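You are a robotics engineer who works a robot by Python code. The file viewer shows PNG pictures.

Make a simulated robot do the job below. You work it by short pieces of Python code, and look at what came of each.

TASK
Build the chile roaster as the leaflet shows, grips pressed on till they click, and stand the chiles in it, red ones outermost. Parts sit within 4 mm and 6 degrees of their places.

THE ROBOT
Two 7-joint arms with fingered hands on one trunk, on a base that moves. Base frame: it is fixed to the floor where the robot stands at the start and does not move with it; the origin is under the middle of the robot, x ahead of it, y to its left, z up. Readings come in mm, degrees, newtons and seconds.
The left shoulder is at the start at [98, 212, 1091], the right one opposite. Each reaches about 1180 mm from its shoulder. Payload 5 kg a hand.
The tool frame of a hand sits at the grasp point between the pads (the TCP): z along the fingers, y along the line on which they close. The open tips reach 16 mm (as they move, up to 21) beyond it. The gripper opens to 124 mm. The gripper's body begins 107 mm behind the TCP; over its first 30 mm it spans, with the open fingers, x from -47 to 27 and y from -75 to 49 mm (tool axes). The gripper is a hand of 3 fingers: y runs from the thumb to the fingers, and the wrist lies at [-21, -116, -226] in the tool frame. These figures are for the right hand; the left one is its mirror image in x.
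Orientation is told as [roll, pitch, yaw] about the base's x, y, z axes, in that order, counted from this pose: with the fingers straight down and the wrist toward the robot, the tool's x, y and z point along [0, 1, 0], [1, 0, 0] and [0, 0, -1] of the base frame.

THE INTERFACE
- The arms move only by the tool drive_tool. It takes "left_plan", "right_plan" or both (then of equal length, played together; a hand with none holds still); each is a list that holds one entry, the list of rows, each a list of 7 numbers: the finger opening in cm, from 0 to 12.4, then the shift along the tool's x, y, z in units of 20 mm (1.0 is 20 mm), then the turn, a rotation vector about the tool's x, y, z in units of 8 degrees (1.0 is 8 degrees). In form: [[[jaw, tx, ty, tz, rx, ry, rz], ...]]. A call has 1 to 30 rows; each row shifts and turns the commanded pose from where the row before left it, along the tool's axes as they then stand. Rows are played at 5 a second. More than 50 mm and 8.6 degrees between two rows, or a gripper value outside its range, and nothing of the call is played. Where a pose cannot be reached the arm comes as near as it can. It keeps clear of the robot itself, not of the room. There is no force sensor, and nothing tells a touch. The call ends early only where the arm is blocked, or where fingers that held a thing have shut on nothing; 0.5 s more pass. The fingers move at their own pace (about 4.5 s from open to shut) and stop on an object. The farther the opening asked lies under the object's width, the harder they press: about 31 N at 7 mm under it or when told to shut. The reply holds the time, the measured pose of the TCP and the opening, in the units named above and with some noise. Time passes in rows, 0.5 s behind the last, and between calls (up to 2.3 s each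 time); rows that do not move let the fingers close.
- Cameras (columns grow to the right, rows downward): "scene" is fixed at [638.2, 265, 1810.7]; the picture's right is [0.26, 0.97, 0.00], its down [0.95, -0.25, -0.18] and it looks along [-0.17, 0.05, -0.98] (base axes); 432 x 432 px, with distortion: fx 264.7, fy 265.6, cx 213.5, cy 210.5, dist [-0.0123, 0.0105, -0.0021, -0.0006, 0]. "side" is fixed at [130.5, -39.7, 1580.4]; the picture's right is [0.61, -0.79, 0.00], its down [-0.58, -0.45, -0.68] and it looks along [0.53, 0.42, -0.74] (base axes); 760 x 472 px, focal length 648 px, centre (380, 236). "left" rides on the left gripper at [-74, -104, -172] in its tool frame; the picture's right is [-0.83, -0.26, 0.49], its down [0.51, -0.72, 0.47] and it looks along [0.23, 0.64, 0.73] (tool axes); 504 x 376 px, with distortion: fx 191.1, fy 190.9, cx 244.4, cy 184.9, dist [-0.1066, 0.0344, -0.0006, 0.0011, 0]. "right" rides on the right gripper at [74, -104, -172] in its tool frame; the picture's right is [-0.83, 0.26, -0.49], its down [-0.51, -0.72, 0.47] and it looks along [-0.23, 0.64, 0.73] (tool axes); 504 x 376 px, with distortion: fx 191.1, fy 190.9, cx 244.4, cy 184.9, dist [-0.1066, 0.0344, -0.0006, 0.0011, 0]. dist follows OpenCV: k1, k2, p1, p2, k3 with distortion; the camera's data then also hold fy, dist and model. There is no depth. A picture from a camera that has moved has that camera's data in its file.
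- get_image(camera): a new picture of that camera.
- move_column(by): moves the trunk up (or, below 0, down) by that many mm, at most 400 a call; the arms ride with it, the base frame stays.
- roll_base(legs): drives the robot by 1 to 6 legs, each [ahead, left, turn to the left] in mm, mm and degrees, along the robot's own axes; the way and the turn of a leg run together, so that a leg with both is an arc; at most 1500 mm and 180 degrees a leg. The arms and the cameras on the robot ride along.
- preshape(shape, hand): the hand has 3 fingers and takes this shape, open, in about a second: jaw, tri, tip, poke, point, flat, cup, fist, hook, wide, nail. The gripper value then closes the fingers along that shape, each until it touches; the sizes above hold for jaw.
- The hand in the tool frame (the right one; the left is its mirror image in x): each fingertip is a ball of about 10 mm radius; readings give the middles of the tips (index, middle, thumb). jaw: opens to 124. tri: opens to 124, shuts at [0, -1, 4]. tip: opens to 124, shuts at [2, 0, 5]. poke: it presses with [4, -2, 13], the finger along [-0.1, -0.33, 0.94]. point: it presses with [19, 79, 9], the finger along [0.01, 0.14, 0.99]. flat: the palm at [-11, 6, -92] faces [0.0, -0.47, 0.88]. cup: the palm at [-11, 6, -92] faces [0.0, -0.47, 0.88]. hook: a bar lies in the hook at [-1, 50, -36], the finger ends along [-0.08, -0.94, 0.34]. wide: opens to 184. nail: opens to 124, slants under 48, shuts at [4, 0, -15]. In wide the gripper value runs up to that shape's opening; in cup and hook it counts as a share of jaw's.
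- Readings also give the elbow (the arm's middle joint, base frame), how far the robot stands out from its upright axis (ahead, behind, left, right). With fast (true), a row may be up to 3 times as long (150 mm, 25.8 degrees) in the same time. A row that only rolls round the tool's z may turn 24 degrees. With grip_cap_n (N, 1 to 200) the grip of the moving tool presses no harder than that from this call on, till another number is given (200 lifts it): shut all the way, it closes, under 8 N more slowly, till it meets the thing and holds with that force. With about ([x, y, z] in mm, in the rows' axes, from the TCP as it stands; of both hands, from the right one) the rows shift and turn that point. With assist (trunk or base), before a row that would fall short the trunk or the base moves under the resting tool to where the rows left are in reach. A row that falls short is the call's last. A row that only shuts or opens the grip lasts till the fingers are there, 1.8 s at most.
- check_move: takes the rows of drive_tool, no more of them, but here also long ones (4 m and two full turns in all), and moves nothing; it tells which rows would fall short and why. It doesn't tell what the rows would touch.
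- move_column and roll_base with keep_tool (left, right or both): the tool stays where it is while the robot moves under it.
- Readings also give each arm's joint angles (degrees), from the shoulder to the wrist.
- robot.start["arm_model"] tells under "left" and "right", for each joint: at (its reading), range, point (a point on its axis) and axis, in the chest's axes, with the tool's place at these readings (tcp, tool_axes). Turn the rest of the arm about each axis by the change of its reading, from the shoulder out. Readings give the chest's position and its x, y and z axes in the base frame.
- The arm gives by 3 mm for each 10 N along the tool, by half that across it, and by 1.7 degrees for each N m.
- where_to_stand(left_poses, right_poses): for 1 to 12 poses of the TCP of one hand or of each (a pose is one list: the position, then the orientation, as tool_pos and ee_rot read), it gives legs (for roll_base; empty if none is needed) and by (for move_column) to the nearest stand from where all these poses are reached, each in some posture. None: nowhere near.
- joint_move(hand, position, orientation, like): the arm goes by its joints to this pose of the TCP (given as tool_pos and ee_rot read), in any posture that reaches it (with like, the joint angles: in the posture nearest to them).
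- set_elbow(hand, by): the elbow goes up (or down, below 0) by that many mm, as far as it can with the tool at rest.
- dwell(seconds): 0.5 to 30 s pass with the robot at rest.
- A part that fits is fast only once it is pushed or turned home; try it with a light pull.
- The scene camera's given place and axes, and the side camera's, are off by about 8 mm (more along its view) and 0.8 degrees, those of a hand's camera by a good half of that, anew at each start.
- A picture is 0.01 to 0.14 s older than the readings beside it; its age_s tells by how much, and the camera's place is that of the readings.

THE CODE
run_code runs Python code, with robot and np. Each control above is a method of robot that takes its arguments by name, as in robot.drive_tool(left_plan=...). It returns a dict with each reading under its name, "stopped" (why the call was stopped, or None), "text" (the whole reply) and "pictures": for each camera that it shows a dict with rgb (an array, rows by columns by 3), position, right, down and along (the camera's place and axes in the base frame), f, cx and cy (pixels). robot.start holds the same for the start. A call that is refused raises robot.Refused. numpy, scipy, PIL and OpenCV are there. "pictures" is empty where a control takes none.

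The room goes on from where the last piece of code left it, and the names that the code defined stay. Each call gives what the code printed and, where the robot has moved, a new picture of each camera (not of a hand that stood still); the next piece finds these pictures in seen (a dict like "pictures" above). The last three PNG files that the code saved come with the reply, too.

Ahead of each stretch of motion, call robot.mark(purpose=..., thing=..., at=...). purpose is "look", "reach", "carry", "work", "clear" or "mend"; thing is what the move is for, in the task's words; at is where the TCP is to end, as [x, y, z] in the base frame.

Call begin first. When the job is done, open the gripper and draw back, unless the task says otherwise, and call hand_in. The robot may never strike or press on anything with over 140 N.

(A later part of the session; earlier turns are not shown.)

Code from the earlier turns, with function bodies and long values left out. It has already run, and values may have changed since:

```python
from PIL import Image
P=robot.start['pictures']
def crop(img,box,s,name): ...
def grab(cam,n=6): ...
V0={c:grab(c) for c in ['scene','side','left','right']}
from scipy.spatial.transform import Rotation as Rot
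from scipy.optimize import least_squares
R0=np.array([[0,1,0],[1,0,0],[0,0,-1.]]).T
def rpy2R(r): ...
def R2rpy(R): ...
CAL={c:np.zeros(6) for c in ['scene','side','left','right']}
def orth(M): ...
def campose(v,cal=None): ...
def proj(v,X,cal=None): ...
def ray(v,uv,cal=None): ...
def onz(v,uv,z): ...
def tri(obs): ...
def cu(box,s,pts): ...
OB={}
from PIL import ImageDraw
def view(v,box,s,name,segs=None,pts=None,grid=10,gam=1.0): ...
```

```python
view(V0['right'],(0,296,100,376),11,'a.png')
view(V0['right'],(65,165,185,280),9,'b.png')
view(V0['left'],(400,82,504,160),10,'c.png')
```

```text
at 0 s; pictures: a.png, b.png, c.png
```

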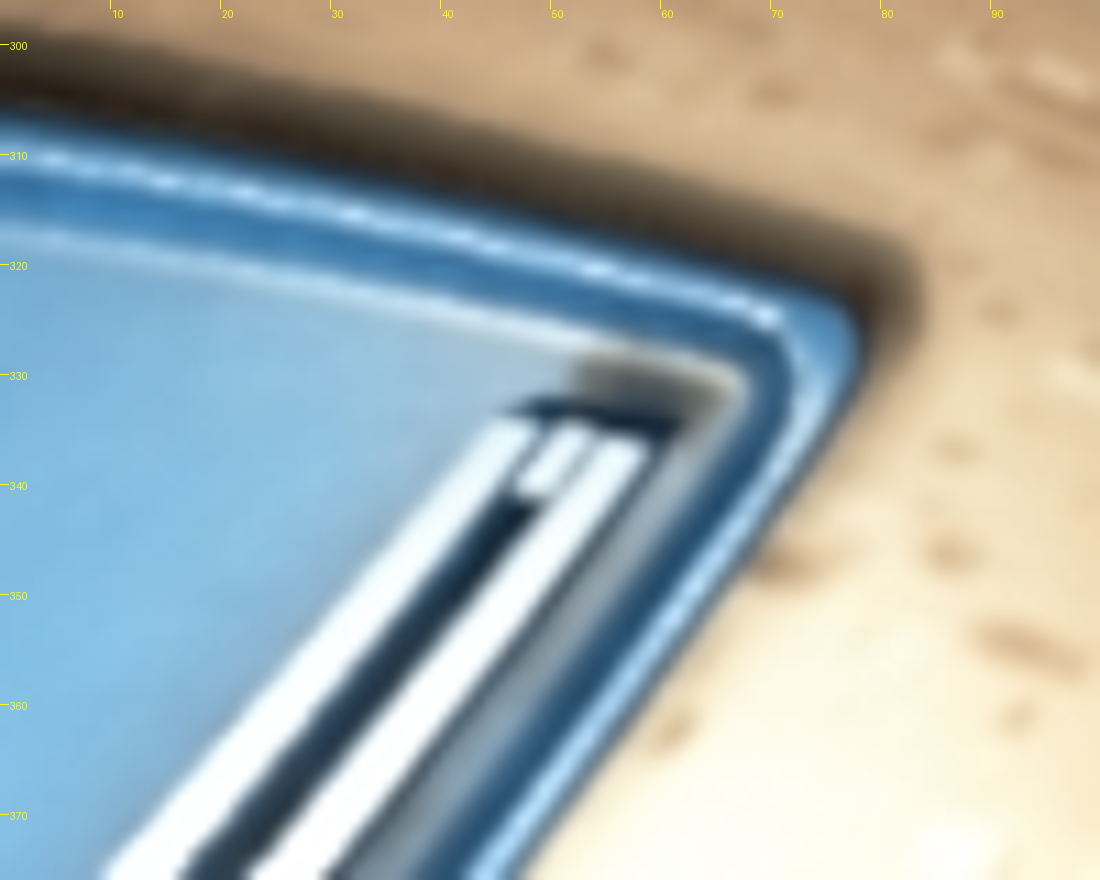

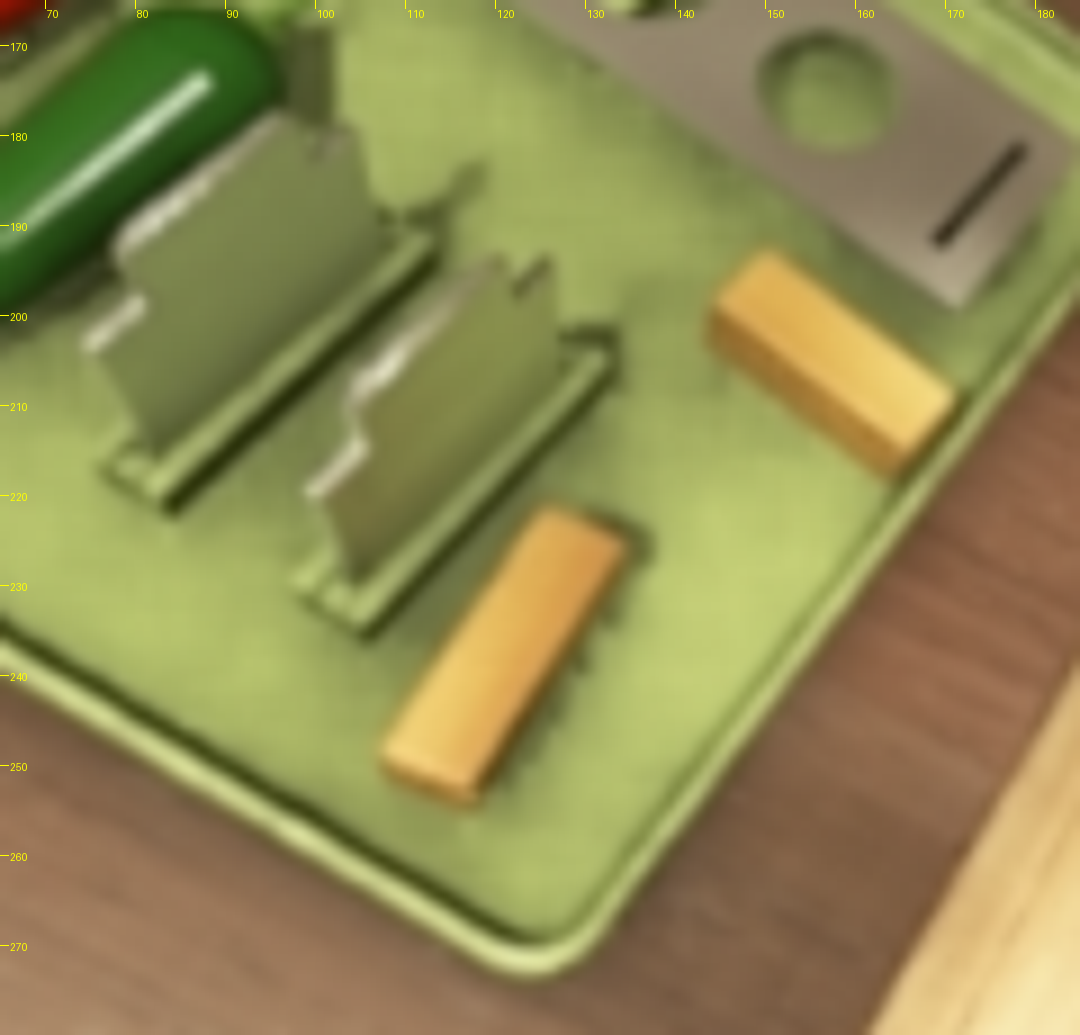

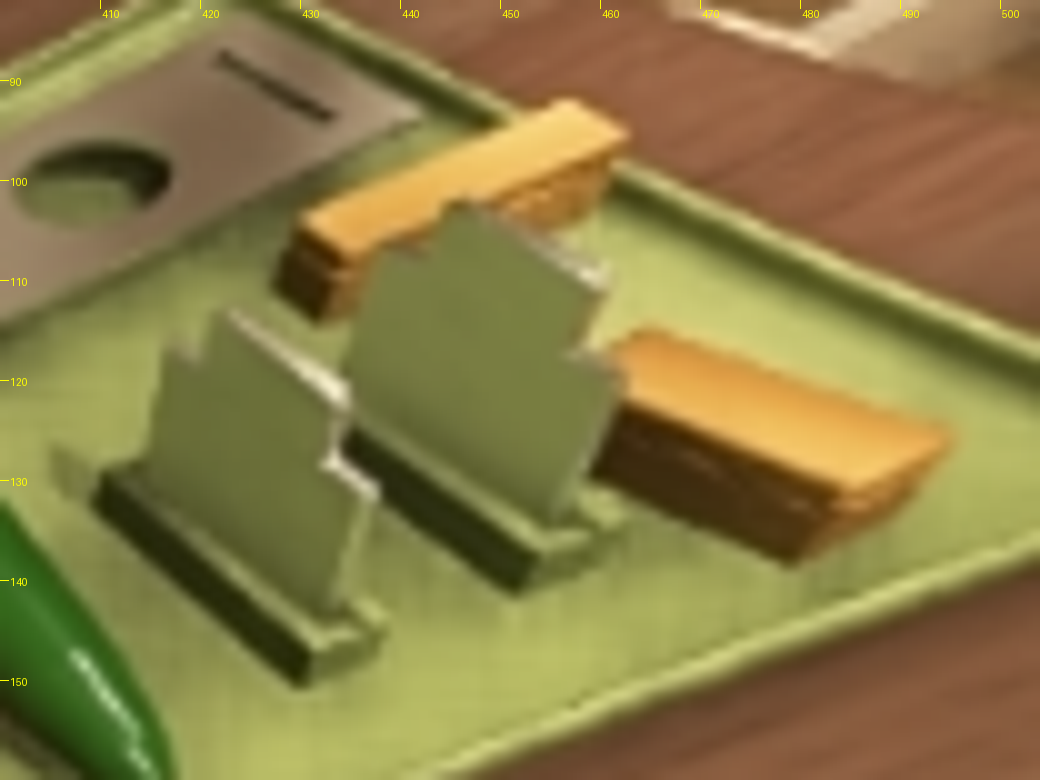

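```python
OB['side'].update(cu((450,250),8,dict(G1fl=(558,612),G1fr=(638,657),G1nr=(492,860),G1nl=(413,815),G1bnl=(394,880),G2fl=(773,377),G2fr=(1002,548),G2nr=(944,604),G2nl=(716,427),G2bnl=(695,497),U1n=(186,375),U1f=(380,196),U2n=(382,517),U2f=(575,330),K1=(185,615),K2=(372,757))))
OB['right'].update(cu((65,165),9,dict(G1fl=(548,503),G1fr=(628,540),G1nr=(468,788),G1nl=(380,755),G2fl=(768,247),G2fr=(957,397),G2nr=(903,450),G2nl=(712,300),U1n=(90,347),U1f=(350,130),U2n=(312,492),U2f=(547,260),K1=(172,518),K2=(369,642))))
OB['left'].update(cu((400,82),10,dict(G1fr=(648,326),G1nr=(955,435),G1nl=(845,490),G1bnl=(793,567),G2fl=(299,217),G2fr=(570,98),G2nr=(628,132),G2nl=(345,255),G2bnl=(320,323),U1n=(376,493),U1f=(170,345))))
OB['side'].update(cu((270,305),12,dict(PLf=(588,270),PLn=(266,596),PLnl=(195,593),PLnr=(285,658),PLfr=(670,272),PLfl=(575,203))))
OB['left'].update(cu((390,215),12,dict(PLf=(325,285),PLn=(660,640),PLnl=(650,705),PLnr=(765,660),PLfl=(243,272),PLfr=(340,230))))
OB['side'].update(cu((410,395),12,dict(PRfl=(575,238),PRfr=(675,300),PRf=(597,315))))
OB['right'].update(cu((0,296),11,dict(PRfl=(497,417),PRfr=(652,440),PRf=(528,497))))
OB['side'].update(cu((0,0),1,dict(T1=(310.8,305.3),T2=(297.5,318.2),T3=(364,289),Lbr=(342.9,242.2),Ltr=(398.7,68.4),Lb=(409.75,181.25),Tnl=(52,202))))
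OB['left'].update(cu((0,0),1,dict(T1=(381.4,238),T2=(391.4,250.2),T3=(377.8,200.4),Lbr=(331.5,201.7),Ltr=(270.8,94),Tnl=(201,371))))
OB['scene'].update(cu((0,0),1,dict(Lbr=(266.9,247.1),Ltr=(298.4,296.3),Lb=(280.9,296.6))))
OB['right'].update(cu((0,0),1,dict(Lb=(36,86))))
OBS=[(V0[c],OB[c]) for c in OB]
PT={}
def bundle(OBS,sig=0.35,verbose=True,extra=None,adjsig=(0.6,0.1)):
    names=sorted({k for v,o in OBS for k in o if sum(k in o2 for _,o2 in OBS)>=2})
    cams=list(CAL)
    hv=[v for v,o in OBS if v['cam'] in('left','right')]
    for v in hv: v.setdefault('adj',np.zeros(6))
    X0=[PT[k] if k in PT else tri([(v,o[k]) for v,o in OBS if k in o])[0] for k in names]
    x0=np.r_[np.concatenate([CAL[c] for c in cams]),np.concatenate([v['adj'] for v in hv]),np.ravel(X0)]
    n0=24+6*len(hv)
    def f(x,det=False):
        cal={c:x[6*i:6*i+6] for i,c in enumerate(cams)}
        for i,v in enumerate(hv): v['adj']=x[24+6*i:30+6*i]
        X=dict(zip(names,x[n0:].reshape(-1,3))); r=[]
        for v,o in OBS:
            ks=[k for k in o if k in X]
            e=proj(v,np.array([X[k] for k in ks]),cal[v['cam']])-np.array([o[k] for k in ks])
            if det: print(v['cam'],'rms %.2f'%np.sqrt((e**2).mean()),{k:q.round(1).tolist() for k,q in zip(ks,e) if abs(q).max()>0.8})
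            r.append(e.ravel()/sig)
        for c in cams:
            s=np.array([5,5,8,.5,.5,.5]) if c in('scene','side') else np.array([3,3,4,.3,.3,.3])
            r.append(cal[c]/s)
        for v in hv: r.append(v['adj']/np.repeat(adjsig,3))
        if extra: r.append(extra(cal,X))
        return np.concatenate(r)
    s=least_squares(f,x0,loss='soft_l1',f_scale=2.0)
    f(s.x,verbose)
    for i,c in enumerate(cams): CAL[c]=s.x[6*i:6*i+6].copy()
    PT.update(dict(zip(names,s.x[n0:].reshape(-1,3))))
    return s
def flat(cal,X):
    r=[]
    for g in (['A','B','C','D','H1','H2','H3','H4','SLn','SLf','SRn','SRf'],['T1','T2','T3','Tnl'],['PLnl','PLnr','PLfr','PLfl','PRfl','PRfr'],['G1fl','G1fr','G1nr','G1nl','G2fl','G2fr','G2nr','G2nl']):
        z=np.array([X[k][2] for k in g if k in X]); r.append((z-z.mean())/0.4)
    return np.concatenate(r)
s=bundle(OBS,extra=flat)
print(CAL)
for k,v in PT.items(): print(k,v)
```

```text
side rms 0.18 {}
scene rms 0.26 {}
right rms 0.20 {}
left rms 0.20 {}
{'scene': array([ 0.02,  0.44, -2.91, -0.61, -0.65,  0.1 ]), 'side': array([ 1.82,  1.74,  6.29, -0.34, -0.47,  0.04]), 'left': array([-0.22,  0.84, -0.56, -0.3 , -0.14,  0.08]), 'right': array([ 0.39, -0.35, -0.86, -0.34,  0.16,  0.13])}
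A [795.41 358.38 775.4 ]
B [851.22 351.85 775.45]
C [820.3   84.23 775.24]
D [763.77  89.53 775.34]
G1bnl [626.66 136.35 757.61]
G1fl [680.37 137.35 780.11]
G1fr [680.78 120.71 780.11]
G1nl [627.1  136.02 779.83]
G1nr [627.63 119.61 780.14]
G2bnl [735.2  134.97 757.58]
G2fl [751.97 131.86 780.25]
G2fr [742.52  79.41 780.3 ]
G2nl [735.14 134.95 780.11]
G2nr [725.53  82.72 780.13]
H1 [816.07 298.92 775.43]
H2 [810.07 246.94 775.34]
H3 [804.42 194.98 775.33]
H4 [798.29 143.4  775.26]
K1 [651.04 196.81 759.22]
K2 [646.83 153.29 757.54]
Lb [853.77 464.51 754.92]
Lbr [661.56 463.78 756.49]
Ltr [ 813.01  464.3  1016.87]
PLf [501.11 371.64 773.1 ]
PLfl [507.68 379.72 772.95]
PLfr [507.34 363.85 772.87]
PLn [443.31 371.14 772.34]
PLnl [437.52 377.9  773.03]
PLnr [437.78 363.04 773.08]
PRf [505.73 125.91 771.78]
PRfl [511.1  133.41 773.02]
PRfr [512.14 119.24 772.96]
SLf [839.71 340.83 775.46]
SLn [804.76 344.88 775.49]
SRf [812.27  97.48 775.42]
SRn [776.08 101.27 775.53]
T1 [533.49 419.77 752.74]
T2 [503.33 419.21 752.76]
T3 [609.4  374.51 752.73]
Tnl [416.5  943.47 752.66]
U1f [715.11 202.   816.8 ]
U1n [657.98 207.57 817.26]
U2f [709.98 157.62 817.97]
U2n [653.35 163.87 817.09]
at 0 s; pictures: none, as the robot has not moved
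```

```python
ST=dict(robot.start)
CMD={h:(np.array(ST[h+'_tool_pos']),rpy2R(ST[h+'_ee_rot'])) for h in('left','right')}
def row(p0,Ra,p1,Rb,jaw):
    t=Ra.T@(np.array(p1)-p0)/20; r=np.degrees(Rot.from_matrix(Ra.T@Rb).as_rotvec())/8
    return [float(jaw)/10,*map(float,t),*map(float,r)]
def chk(h,poses):
    p,R=CMD[h]; rows=[]
    for q,S in poses:
        S=rpy2R(S) if np.ndim(S)==1 else S
        rows.append(row(p,R,q,S,50)); p,R=np.array(q,float),S
    r=robot.check_move(**{h+'_plan':[rows]}); return r
r=chk('right',[((682,161,900),(0,0,84)),((682,161,810),(0,0,84)),((682,161,880),(0,0,84)),((474,126,880),(0,0,90)),((474,126,810),(0,0,90))]); print(r)
r=chk('left',[((686,205,900),(0,0,-96)),((686,205,810),(0,0,-96)),((686,205,880),(0,0,-96)),((472,371,880),(0,0,-90)),((472,371,810),(0,0,-90))]); print(r)
for c in ['scene','side']:
    view(V0[c],(0,0,V0[c]['rgb'].shape[1],V0[c]['rgb'].shape[0]),2.4 if c=='scene' else 1.8,c+'.png',grid=50,gam=0.7,pts=[CMD[h][0]+CMD[h][1]@np.array(t) for h in CMD for t in ST[h+'_fingertips']])
```

```text
{'stopped': None, 'text': 'every row is in reach\nright fingertips at the last pose, as now bent (base frame): [[466.0, 198.0, 807.0], [491.0, 199.0, 806.0], [475.0, 55.0, 808.0]]', 'every row is in reach': '', 'right fingertips at the last pose, as now bent (base frame)': [[466.0, 198.0, 807.0], [491.0, 199.0, 806.0], [475.0, 55.0, 808.0]], 'pictures': {}}
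{'stopped': None, 'text': 'every row is in reach\nleft fingertips at the last pose, as now bent (base frame): [[461.0, 300.0, 804.0], [486.0, 300.0, 803.0], [471.0, 443.0, 806.0]]', 'every row is in reach': '', 'left fingertips at the last pose, as now bent (base frame)': [[461.0, 300.0, 804.0], [486.0, 300.0, 803.0], [471.0, 443.0, 806.0]], 'pictures': {}}
at 0 s; pictures: scene, side, scene.png, side.png
```

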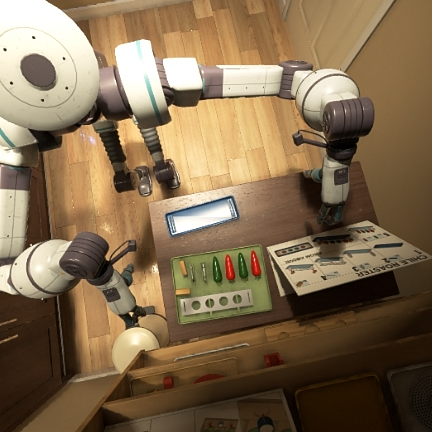

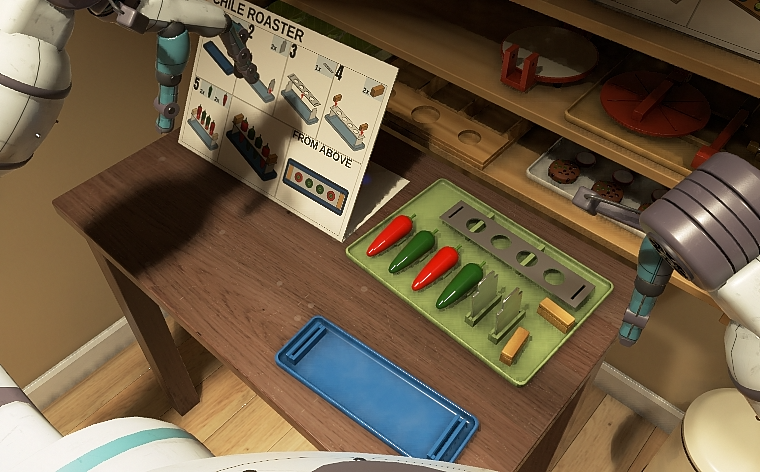

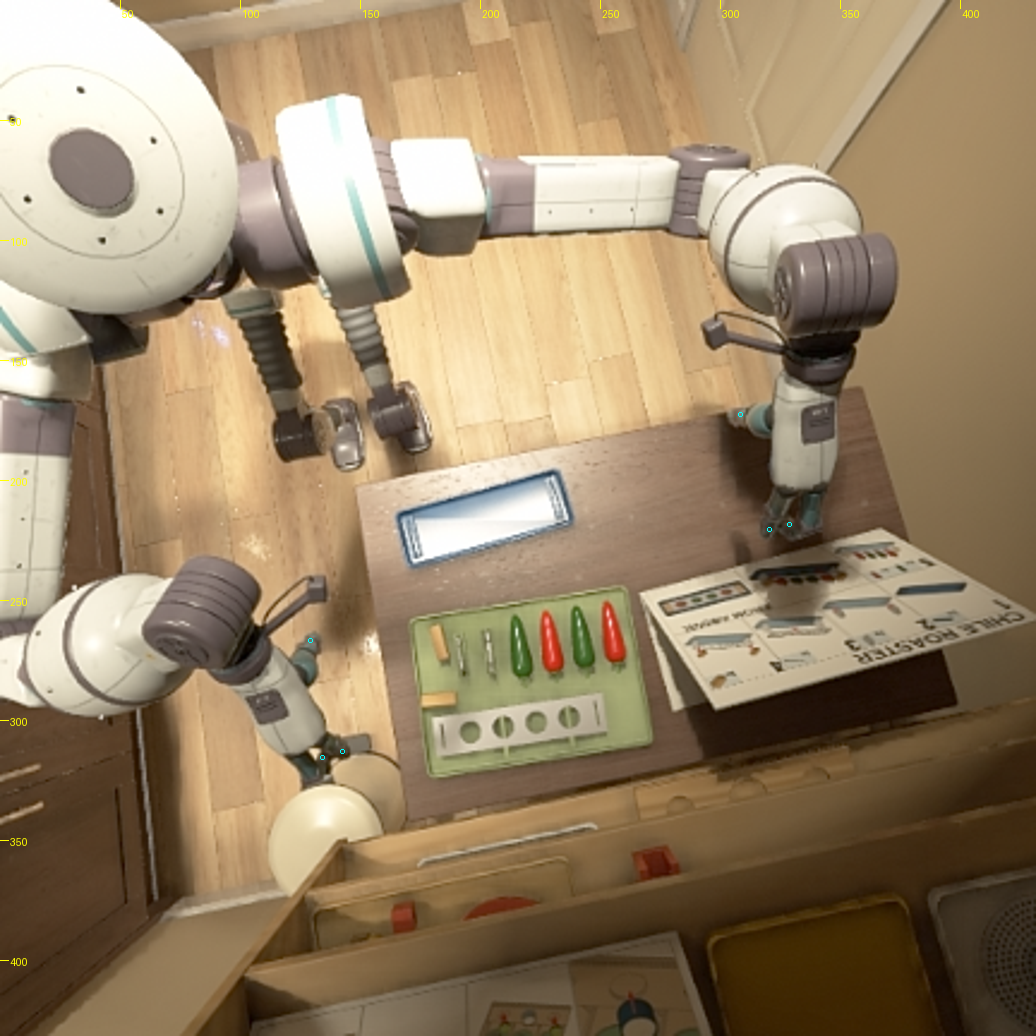

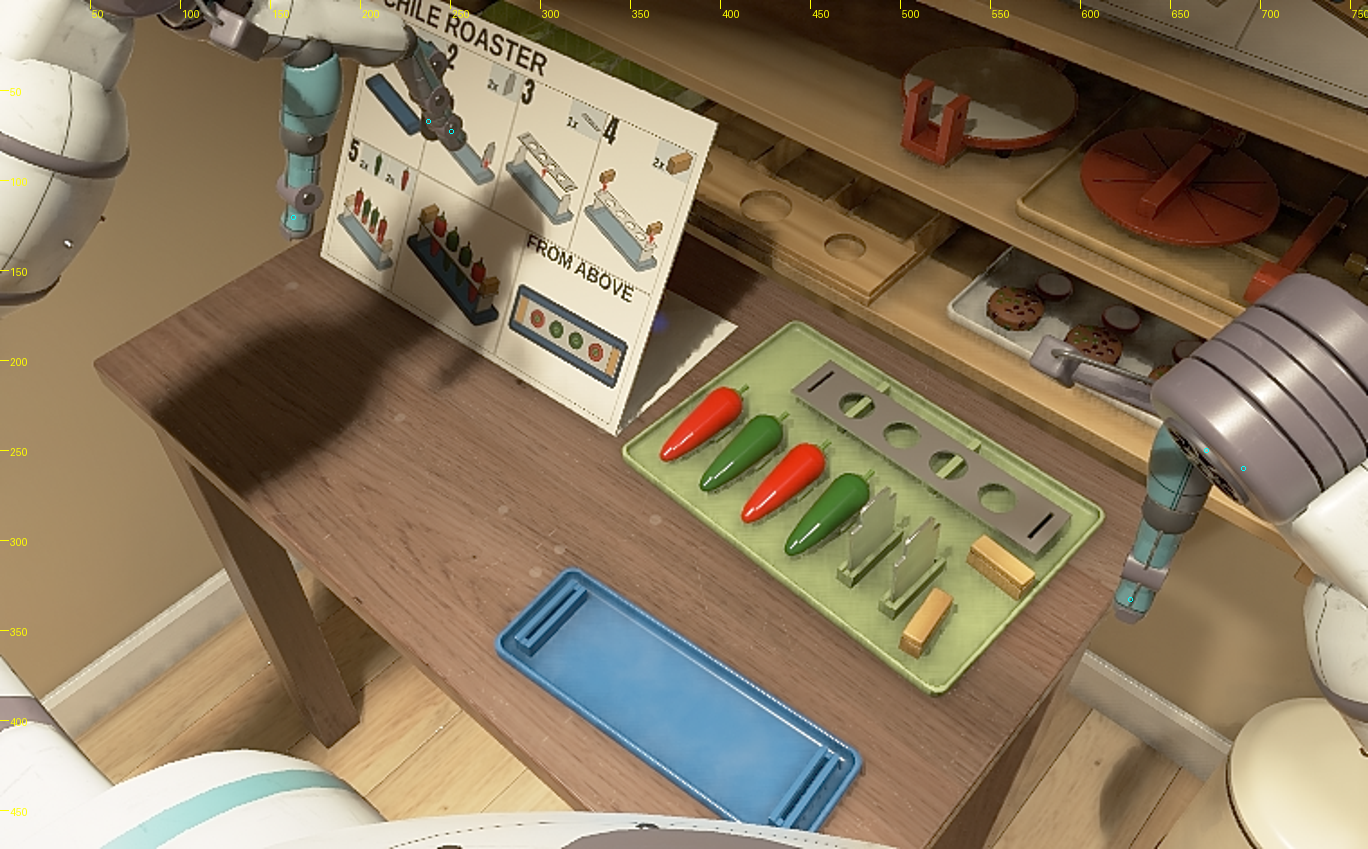

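```python
sd,lf,rt,sc=V0['side'],V0['left'],V0['right'],V0['scene']
def c1(box,s,p): return np.array([box[0]+p[0]/s,box[1]+p[1]/s])
for nm,a,b,c in [('U1 tab near',(236,268),(125,237),(338,388)),('U1 tab far',(345,168),(275,115),(230,311)),('U1 inner near',(224,341),(138,302),(330,460)),('U2 tab near',(432,410),(362,392),(597,274)),('U2 tab far',(541,300),(497,258),(465,200)),('U2 inner near',(417,481),(360,445),(580,349))]:
    print(nm,*tri([(sd,c1((450,250),8,a)),(rt,c1((65,165),9,b)),(lf,c1((400,82),10,c))]))
def Rz(a): return Rot.from_euler('z',a,degrees=True).as_matrix()
def poly(P,closed=True,col='magenta'):
    P=list(P); return [(P[i],P[(i+1)%len(P)],col) for i in range(len(P) if closed else len(P)-1)]
UP=dict(W=57,TW=34,H=59.5,TH=15,T=3,C=2.5)
def up_outline(u=UP):
    w,t,H,h,c=u['W']/2,u['TW']/2,u['H'],u['TH'],u['C']
    return np.array([[-w,0,-H],[-w,0,0],[-t,0,0],[-t,0,h-c],[-t+c,0,h],[t-c,0,h],[t,0,h-c],[t,0,0],[w,0,0],[w,0,-H]])
def up_segs(p,R,sides=(-1,1)):
    S=[]
    for s in sides: S+=poly((up_outline()+[0,s*UP['T']/2,0])@R.T+p,col='magenta' if s<0 else 'cyan')
    return S
U1=(PT['U1f']+PT['U1n'])/2; U2=(PT['U2f']+PT['U2n'])/2
S=up_segs(U1,Rz(-6.3))+up_segs(U2,Rz(-6.3))
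view(sd,(455,260,535,350),12,'a.png',S); view(rt,(65,165,145,245),12,'b.png',S); view(lf,(400,92,475,155),13,'c.png',S)
# shelf front edges
def yline(obs):
    N=[];d=[]
    for v,uv in obs:
        p,r=ray(v,uv); n=np.array([r[2],-r[0]]); N.append(n); d.append(n@p[[0,2]])
    return np.linalg.lstsq(np.array(N),np.array(d),rcond=None)[0]
for uv in [(600,822),(600,860),(600,905)]:
    p,r=ray(sc,np.array(uv)/2.4); print([ (z,(p+r*(z-p[2])/r[2])[0].round()) for z in (500,600,700,800,900,1000,1100,1200,1300,1400)])
print('red block',tri([(sd,np.array([935,150])/1.8),(sc,np.array([655,850])/2.4)]))
print('tray corner',tri([(sd,np.array([1020,210])/1.8),(sc,np.array([568,858])/2.4)]))
print(onz(sc,np.array([407,822])/2.4,752.7),onz(sc,np.array([356,488])/2.4,752.7))
```

```text
U1 tab near [671.18 207.86 836.65] [ 0.09 -0.35  0.1   0.05  0.23  0.47]
U1 tab far [701.62 204.42 837.48] [-0.24 -0.06  0.18  0.11 -0.01 -0.12]
U1 inner near [668.63 206.87 817.47] [-0.19  0.06  0.16 -0.22  0.17  0.07]
U2 tab near [666.62 163.44 835.43] [ 0.58 -0.2  -0.35  0.08  0.04  0.37]
U2 tab far [697.7  160.23 836.92] [ 0.32  0.16 -0.42  0.15 -0.28 -0.31]
U2 inner near [663.75 162.73 817.52] [ 0.14 -0.04 -0.1   0.05 -0.02  0.06]
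[(500, np.float64(1066.0)), (600, np.float64(1034.0)), (700, np.float64(1001.0)), (800, np.float64(969.0)), (900, np.float64(936.0)), (1000, np.float64(904.0)), (1100, np.float64(871.0)), (1200, np.float64(839.0)), (1300, np.float64(806.0)), (1400, np.float64(774.0))]
[(500, np.float64(1132.0)), (600, np.float64(1095.0)), (700, np.float64(1057.0)), (800, np.float64(1020.0)), (900, np.float64(982.0)), (1000, np.float64(945.0)), (1100, np.float64(907.0)), (1200, np.float64(869.0)), (1300, np.float64(832.0)), (1400, np.float64(794.0))]
[(500, np.float64(1209.0)), (600, np.float64(1166.0)), (700, np.float64(1122.0)), (800, np.float64(1079.0)), (900, np.float64(1035.0)), (1000, np.float64(992.0)), (1100, np.float64(949.0)), (1200, np.float64(905.0)), (1300, np.float64(862.0)), (1400, np.float64(819.0))]
red block (array([973.1 , 342.  , 955.06]), array([-2.34, -0.12, -3.2 ,  2.91]))
tray corner (array([953.59, 241.68, 946.28]), array([-0.63, -0.01, -0.94,  0.78]))
[907.64  10.07 752.7 ] [365.89  48.28 752.7 ]
at 0 s; pictures: a.png, b.png, c.png
```

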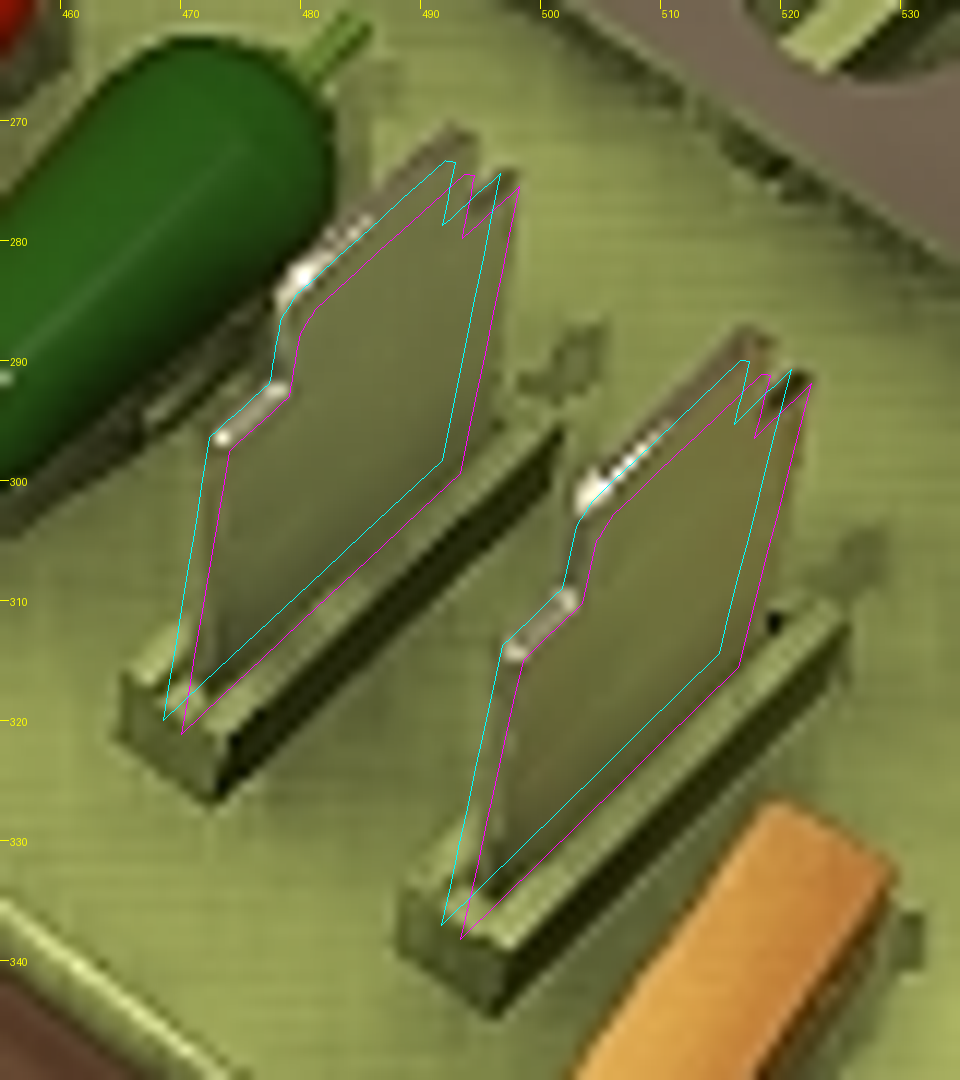

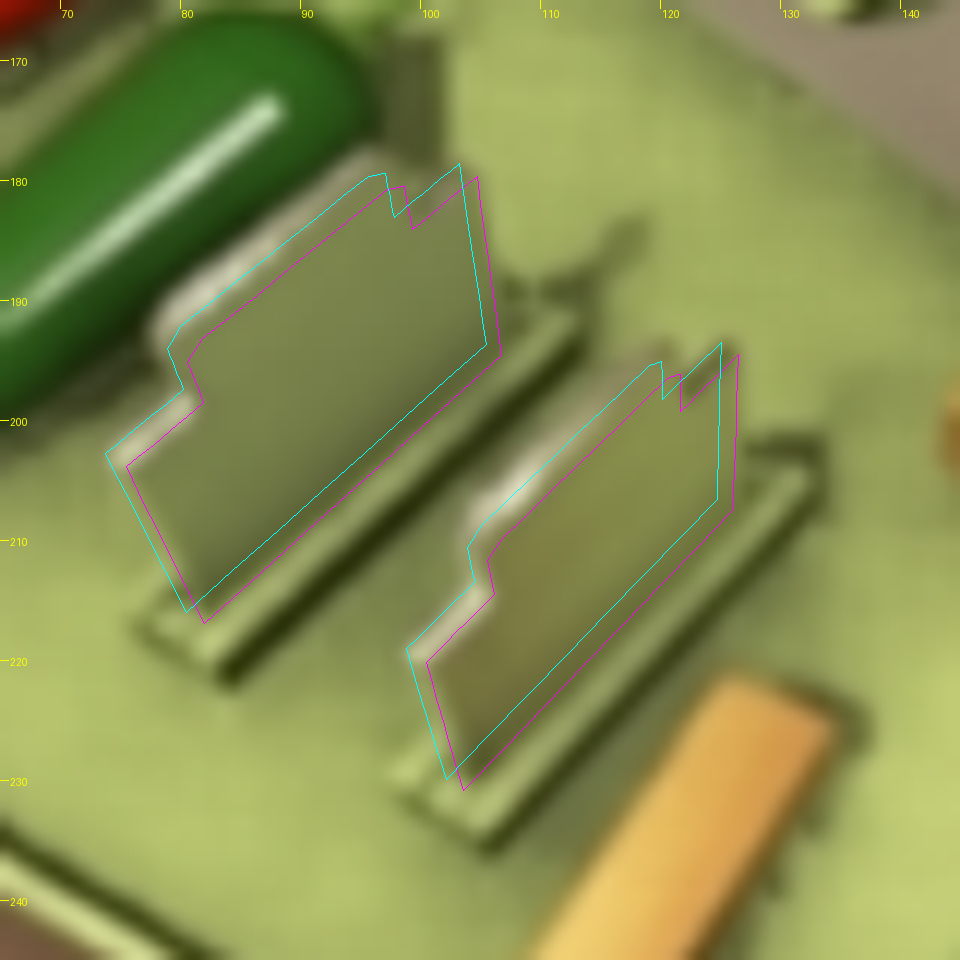

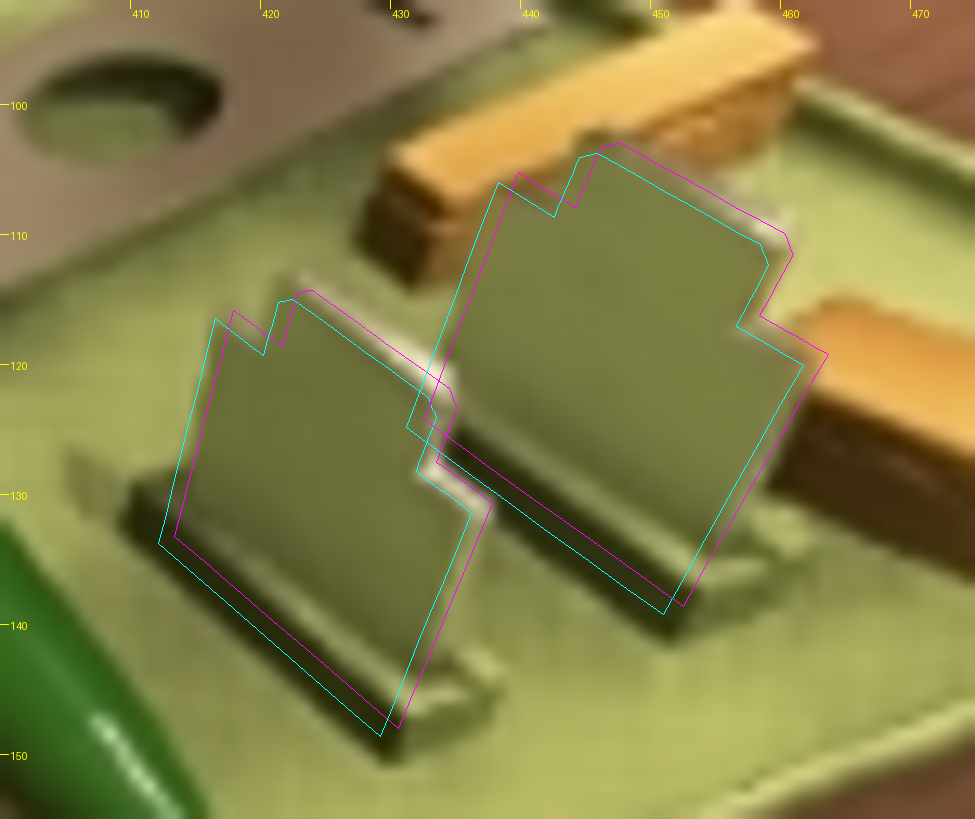

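```python
from scipy.spatial.transform import Slerp
UP.update(W=56.5,TH=19.5,T=3.5)
JAW={'left':124.,'right':124.}
LOG=[]
def asR(S): return rpy2R(S) if np.ndim(S)==1 else np.array(S)
def dense(h,wps,blend=30):
    P=[CMD[h][0]]+[np.array(w[0],float) for w in wps]; Rs=[CMD[h][1]]
    for w in wps: Rs.append(Rs[-1] if w[1] is None else asR(w[1]))
    L=[max(np.linalg.norm(P[i+1]-P[i]),5*np.degrees(Rot.from_matrix(Rs[i].T@Rs[i+1]).magnitude()),1e-3) for i in range(len(wps))]
    s=np.r_[0,np.cumsum(L)]; t=np.linspace(0,s[-1],600)
    sl=Slerp(s,Rot.from_matrix(np.array(Rs))); P=np.array(P)
    lin=lambda u:np.array([np.interp(u,s,P[:,k]) for k in range(3)]).T
    X=lin(t); Q=sl(t).as_matrix()
    for i in range(1,len(s)-1):
        b=min(blend if np.isscalar(blend) else blend[i-1],L[i-1]/2,L[i]/2)
        for j in np.where(abs(t-s[i])<b)[0]:
            u=(t[j]-s[i]+b)/(2*b); ta=s[i]-b+u*b; tb=s[i]+u*b
            X[j]=(1-u)*lin(ta)+u*lin(tb); Q[j]=Slerp([0,1],sl([ta,tb]))(u).as_matrix()
    return X,Q
def plan(h,wps,v=36,w=7.5,blend=30,nmin=1,ramp=3):
    X,Q=dense(h,wps,blend)
    dr=np.degrees((Rot.from_matrix(Q[:-1]).inv()*Rot.from_matrix(Q[1:])).magnitude())
    c=np.r_[0,np.cumsum(np.maximum(np.linalg.norm(np.diff(X,axis=0),axis=1)/v,dr/w)+1e-9)]
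    n=nmin
    while True:
        k=np.arange(n); prof=np.minimum(1,np.minimum(k+.6,n-k-.4)/ramp) if ramp else np.ones(n)
        if prof.sum()>=c[-1]-1e-4: break
        n+=1
    u=np.cumsum(prof)/prof.sum()*c[-1]; u[-1]=c[-1]
    sl=Slerp(c,Rot.from_matrix(Q))
    return [(np.array([np.interp(a,c,X[:,k]) for k in range(3)]),sl(a).as_matrix()) for a in u]
def torows(h,poses,jaw):
    p,R=CMD[h]; rows=[]
    for i,(q,S) in enumerate(poses):
        j=jaw[min(i,len(jaw)-1)] if np.ndim(jaw) else jaw
        rows.append(row(p,R,q,S,j)); p,R=q,S
    return rows
def report(h,r):
    ST.update({k:v for k,v in r.items() if k!='pictures'})
    p=np.array(r[h+'_tool_pos']); R=rpy2R(r[h+'_ee_rot'])
    print('t',r['time_s'],'stopped',r['stopped'],'pos',p,'rot',r[h+'_ee_rot'],'open',r[h+'_opening'],'| err',p-CMD[h][0],np.degrees(Rot.from_matrix(R@CMD[h][1].T).as_rotvec()))
    LOG.append((h,CMD[h],{k:v for k,v in r.items() if k!='pictures'}))
def play(h,poses,jaw=None,**kw):
    jaw=JAW[h] if jaw is None else jaw
    rows=torows(h,poses,jaw)
    for i in range(0,len(rows),30):
        r=robot.drive_tool(**{h+'_plan':[rows[i:i+30]]},**kw)
        e=min(i+30,len(rows))-1; CMD[h]=poses[e]; JAW[h]=rows[e][0]*10
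        report(h,r)
        if r['stopped']: print(r['text']); raise RuntimeError('stopped')
    return r
def go(h,wps,jaw=None,v=36,w=7.5,blend=30,nmin=1,ramp=3,**kw):
    return play(h,plan(h,wps,v,w,blend,nmin,ramp),jaw,**kw)
def grip(h,jaw,n=1,**kw): return play(h,[CMD[h]]*n,jaw,**kw)
Rg=rpy2R([0,0,83.7])
g=np.r_[U2[:2],872]+Rg@[4,0,0]
robot.mark(purpose='reach',thing='upright of the chile roaster',at=[float(x) for x in np.r_[g[:2],826]])
r=go('right',[(g+[0,-15,40],Rg),(g,Rg)],jaw=22,nmin=18)
print(r['text']); print(r['pictures'].keys())
```

```text
t 4.0 stopped None pos [678.3 161.7 870.9] rot [0.0, -0.2, 83.9] open 21.8 | err [ 0.61  0.51 -1.1 ] [ 0.2  -0.02  0.2 ]
time_s: 4.0
left_tool_pos: [550.7, 585.3, 1068.1]
left_ee_rot: [0.0, 0.0, 0.1]
left_opening: 123.6
left_shape: jaw
left_fingertips: [[-9.4, 71.3, 3.9], [16.0, 71.4, 5.1], [0.6, -72.1, 1.8]]
left_joint angles: [36.3, 74.0, 41.7, 114.9, 80.0, -98.9, 14.0]
left_elbow: [122.5, 677.9, 982.0]
right_tool_pos: [678.3, 161.7, 870.9]
right_ee_rot: [0.0, -0.2, 83.9]
right_opening: 21.8
right_shape: jaw
right_fingertips: [[7.4, 21.0, 5.7], [-15.6, 20.7, 4.8], [0.3, -21.7, 2.9]]
right_joint angles: [103.5, 18.8, -61.1, 100.8, 78.4, -77.2, -10.5]
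right_elbow: [533.1, -333.6, 930.0]
right joints allow a turn about the tool's z of: [170.0, -160.0]
trunk travel left (down, up): [-280.0, 284.0]
robot x, y, heading: [-2.4, -0.2, -0.2]
stands out: [739.0, 297.0, 758.0, 420.0]
chest position: [82.1, -0.4, 1103.3]
chest axes: [[0.8096, 0.0, -0.587], [0.0, 1.0, 0.0], [0.587, 0.0, 0.8096]]
dict_keys([])
at 4 s; pictures: scene, right, side
```

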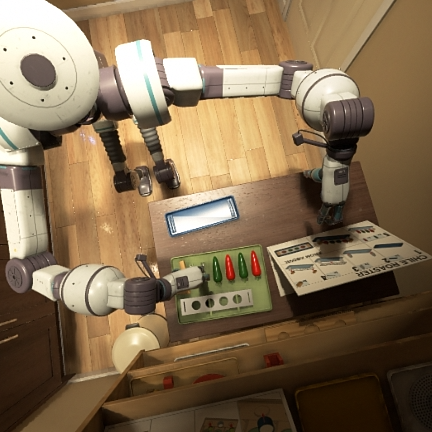

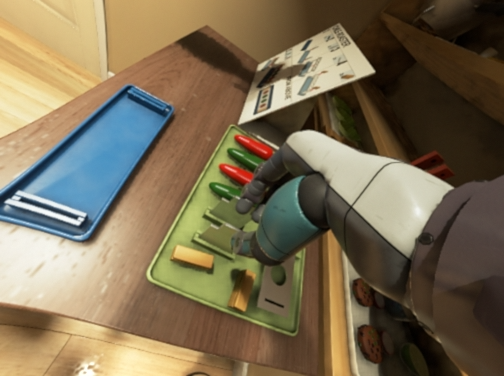

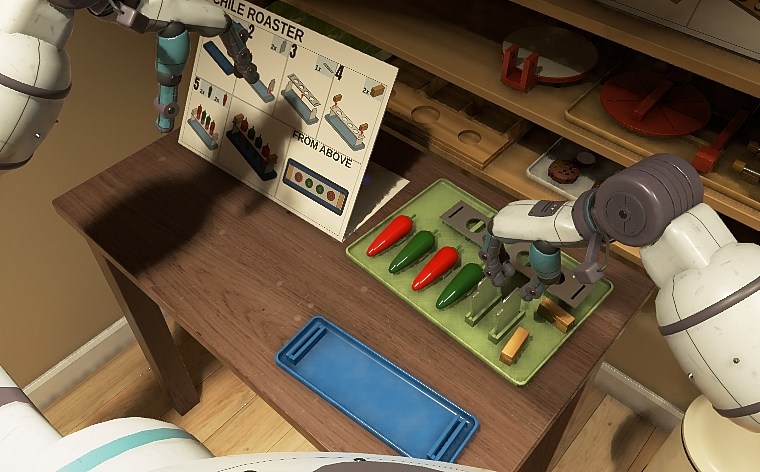

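```python
def snap(cams=('right','side','left'),n=4):
    V={c:grab(c,n if c in('left','right') else 2) for c in cams}
    for v in V.values(): v['ST']=dict(ST); v['CMD']=dict(CMD)
    return V
def tips(h='right',S=None):
    S=S or ST; return np.array(S[h+'_tool_pos'])+np.array(S[h+'_fingertips'])@rpy2R(S[h+'_ee_rot']).T
def mount(v,h='right'):
    S=v.get('ST',robot.start); R=rpy2R(S[h+'_ee_rot']); 
    return R.T@(v['position']-S[h+'_tool_pos']), (R.T@np.c_[v['right'],v['down'],v['along']]).T
V1=snap()
print(V1['right']['psd'])
with np.printoptions(precision=4): print(mount(V0['right']),mount(V1['right']))
S=up_segs(U1,Rz(-6.3))+up_segs(U2,Rz(-6.3))
view(V1['right'],(140,170,310,340),6.5,'a.png',S,pts=list(PT.values())+list(tips()))
view(V1['side'],(455,200,585,350),7,'b.png',S,pts=tips())
view(V1['left'],(400,30,504,155),9,'c.png',S,pts=tips())
```

```text
[0. 0. 0. 0. 0. 0. 0. 0. 0. 0. 0. 0.]
(array([  74.8023, -104.2   , -170.6308]), array([[-0.8308,  0.2619, -0.4912],
       [-0.5064, -0.722 ,  0.4716],
       [-0.2311,  0.6404,  0.7324]])) (array([  73.3838, -105.1   , -171.0679]), array([[-0.8305,  0.2619, -0.4916],
       [-0.5063, -0.7227,  0.4705],
       [-0.2321,  0.6396,  0.7328]]))
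at 4 s; pictures: a.png, b.png, c.png
```

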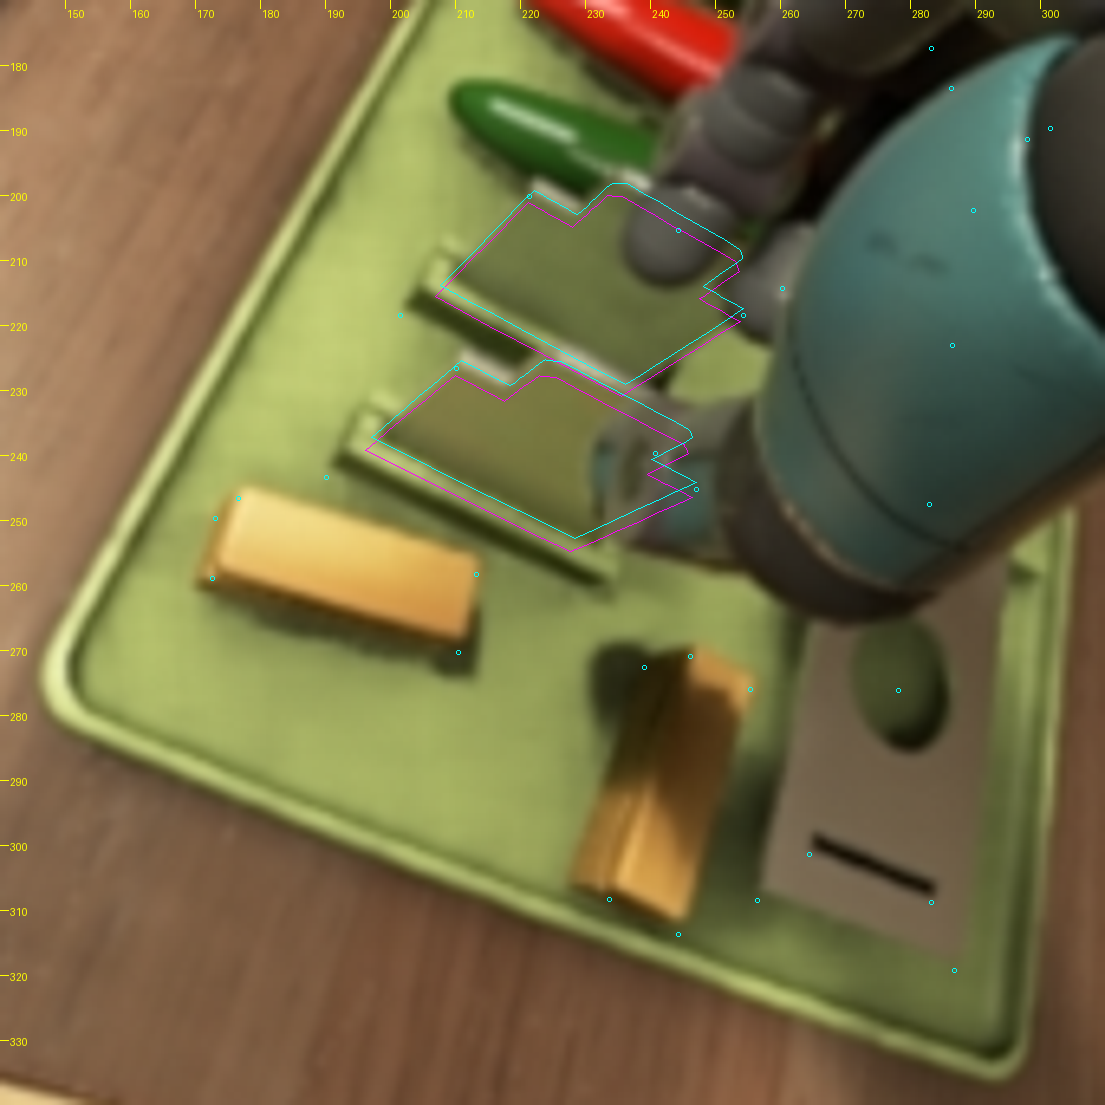

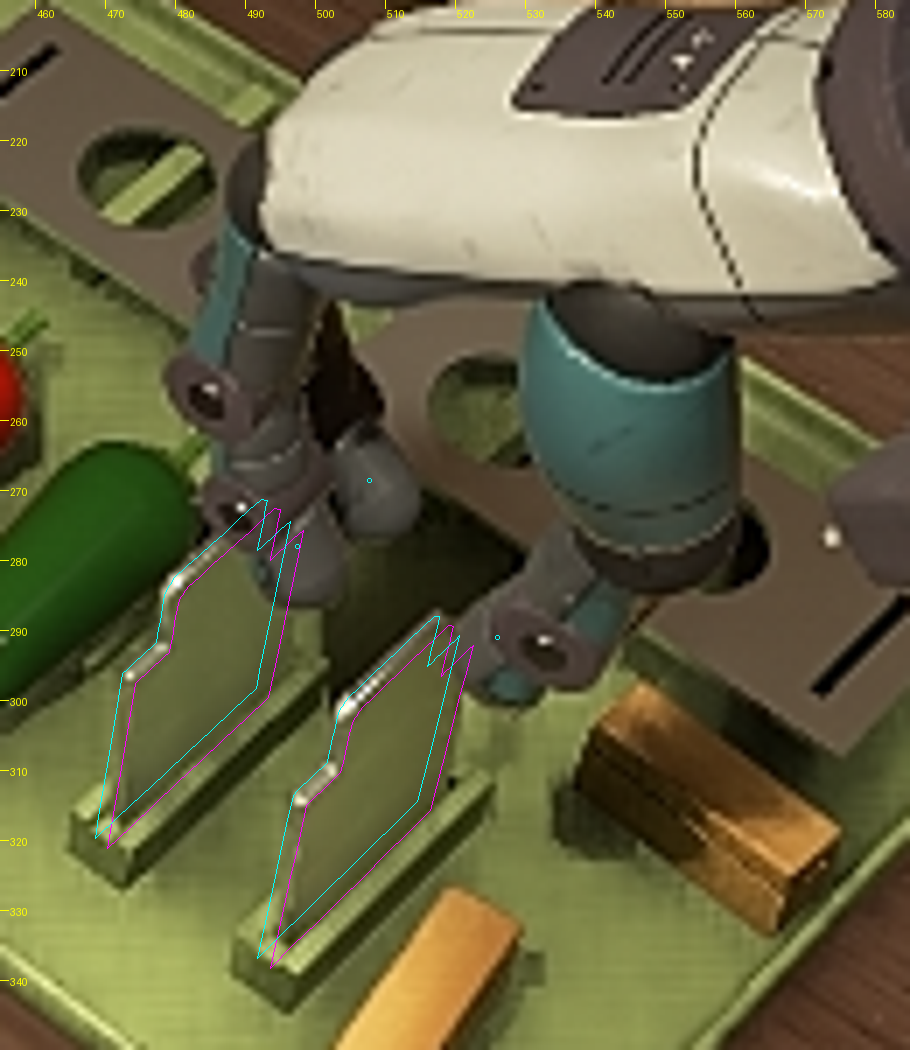

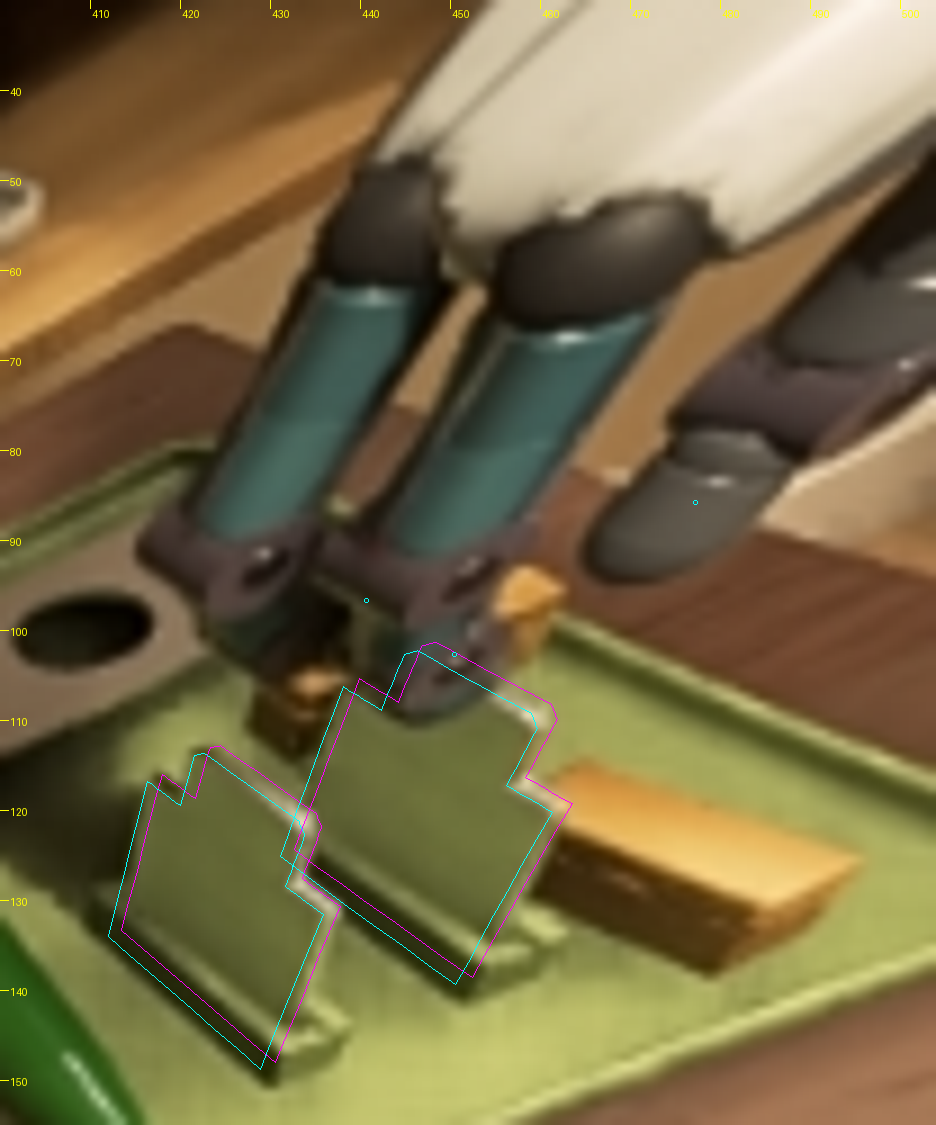

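```python
r=robot.get_image(camera='right'); print(r['text'],{a:b for a,b in r['pictures']['right'].items() if a!='rgb'})
print({a:b for a,b in seen['right'].items() if a!='rgb'})
view(V1['right'],(0,170,100,250),11,'a.png',pts=list(PT.values()))
view(V1['right'],(110,15,230,135),9,'b.png',pts=list(PT.values()))
view(V1['right'],(225,15,385,135),7,'c.png',pts=list(PT.values()))
```

```text
taken {'position': array([ 594.1,   64.4, 1041.6]), 'right': array([0.85, 0.17, 0.49]), 'down': array([ 0.43, -0.77, -0.47]), 'along': array([ 0.3 ,  0.61, -0.73]), 'f': 191.1, 'cx': 244.4, 'cy': 184.9, 'fy': 190.9, 'dist': array([-0.11,  0.03, -0.  ,  0.  ,  0.  ]), 'model': 'radial', 'age_s': 0.036}
{'position': array([ 594.1,   64.4, 1041.6]), 'right': array([0.85, 0.17, 0.49]), 'down': array([ 0.43, -0.77, -0.47]), 'along': array([ 0.3 ,  0.61, -0.73]), 'f': 191.1, 'cx': 244.4, 'cy': 184.9, 'fy': 190.9, 'dist': array([-0.11,  0.03, -0.  ,  0.  ,  0.  ]), 'model': 'radial', 'age_s': 0.036}
at 4 s; pictures: a.png, b.png, c.png
```

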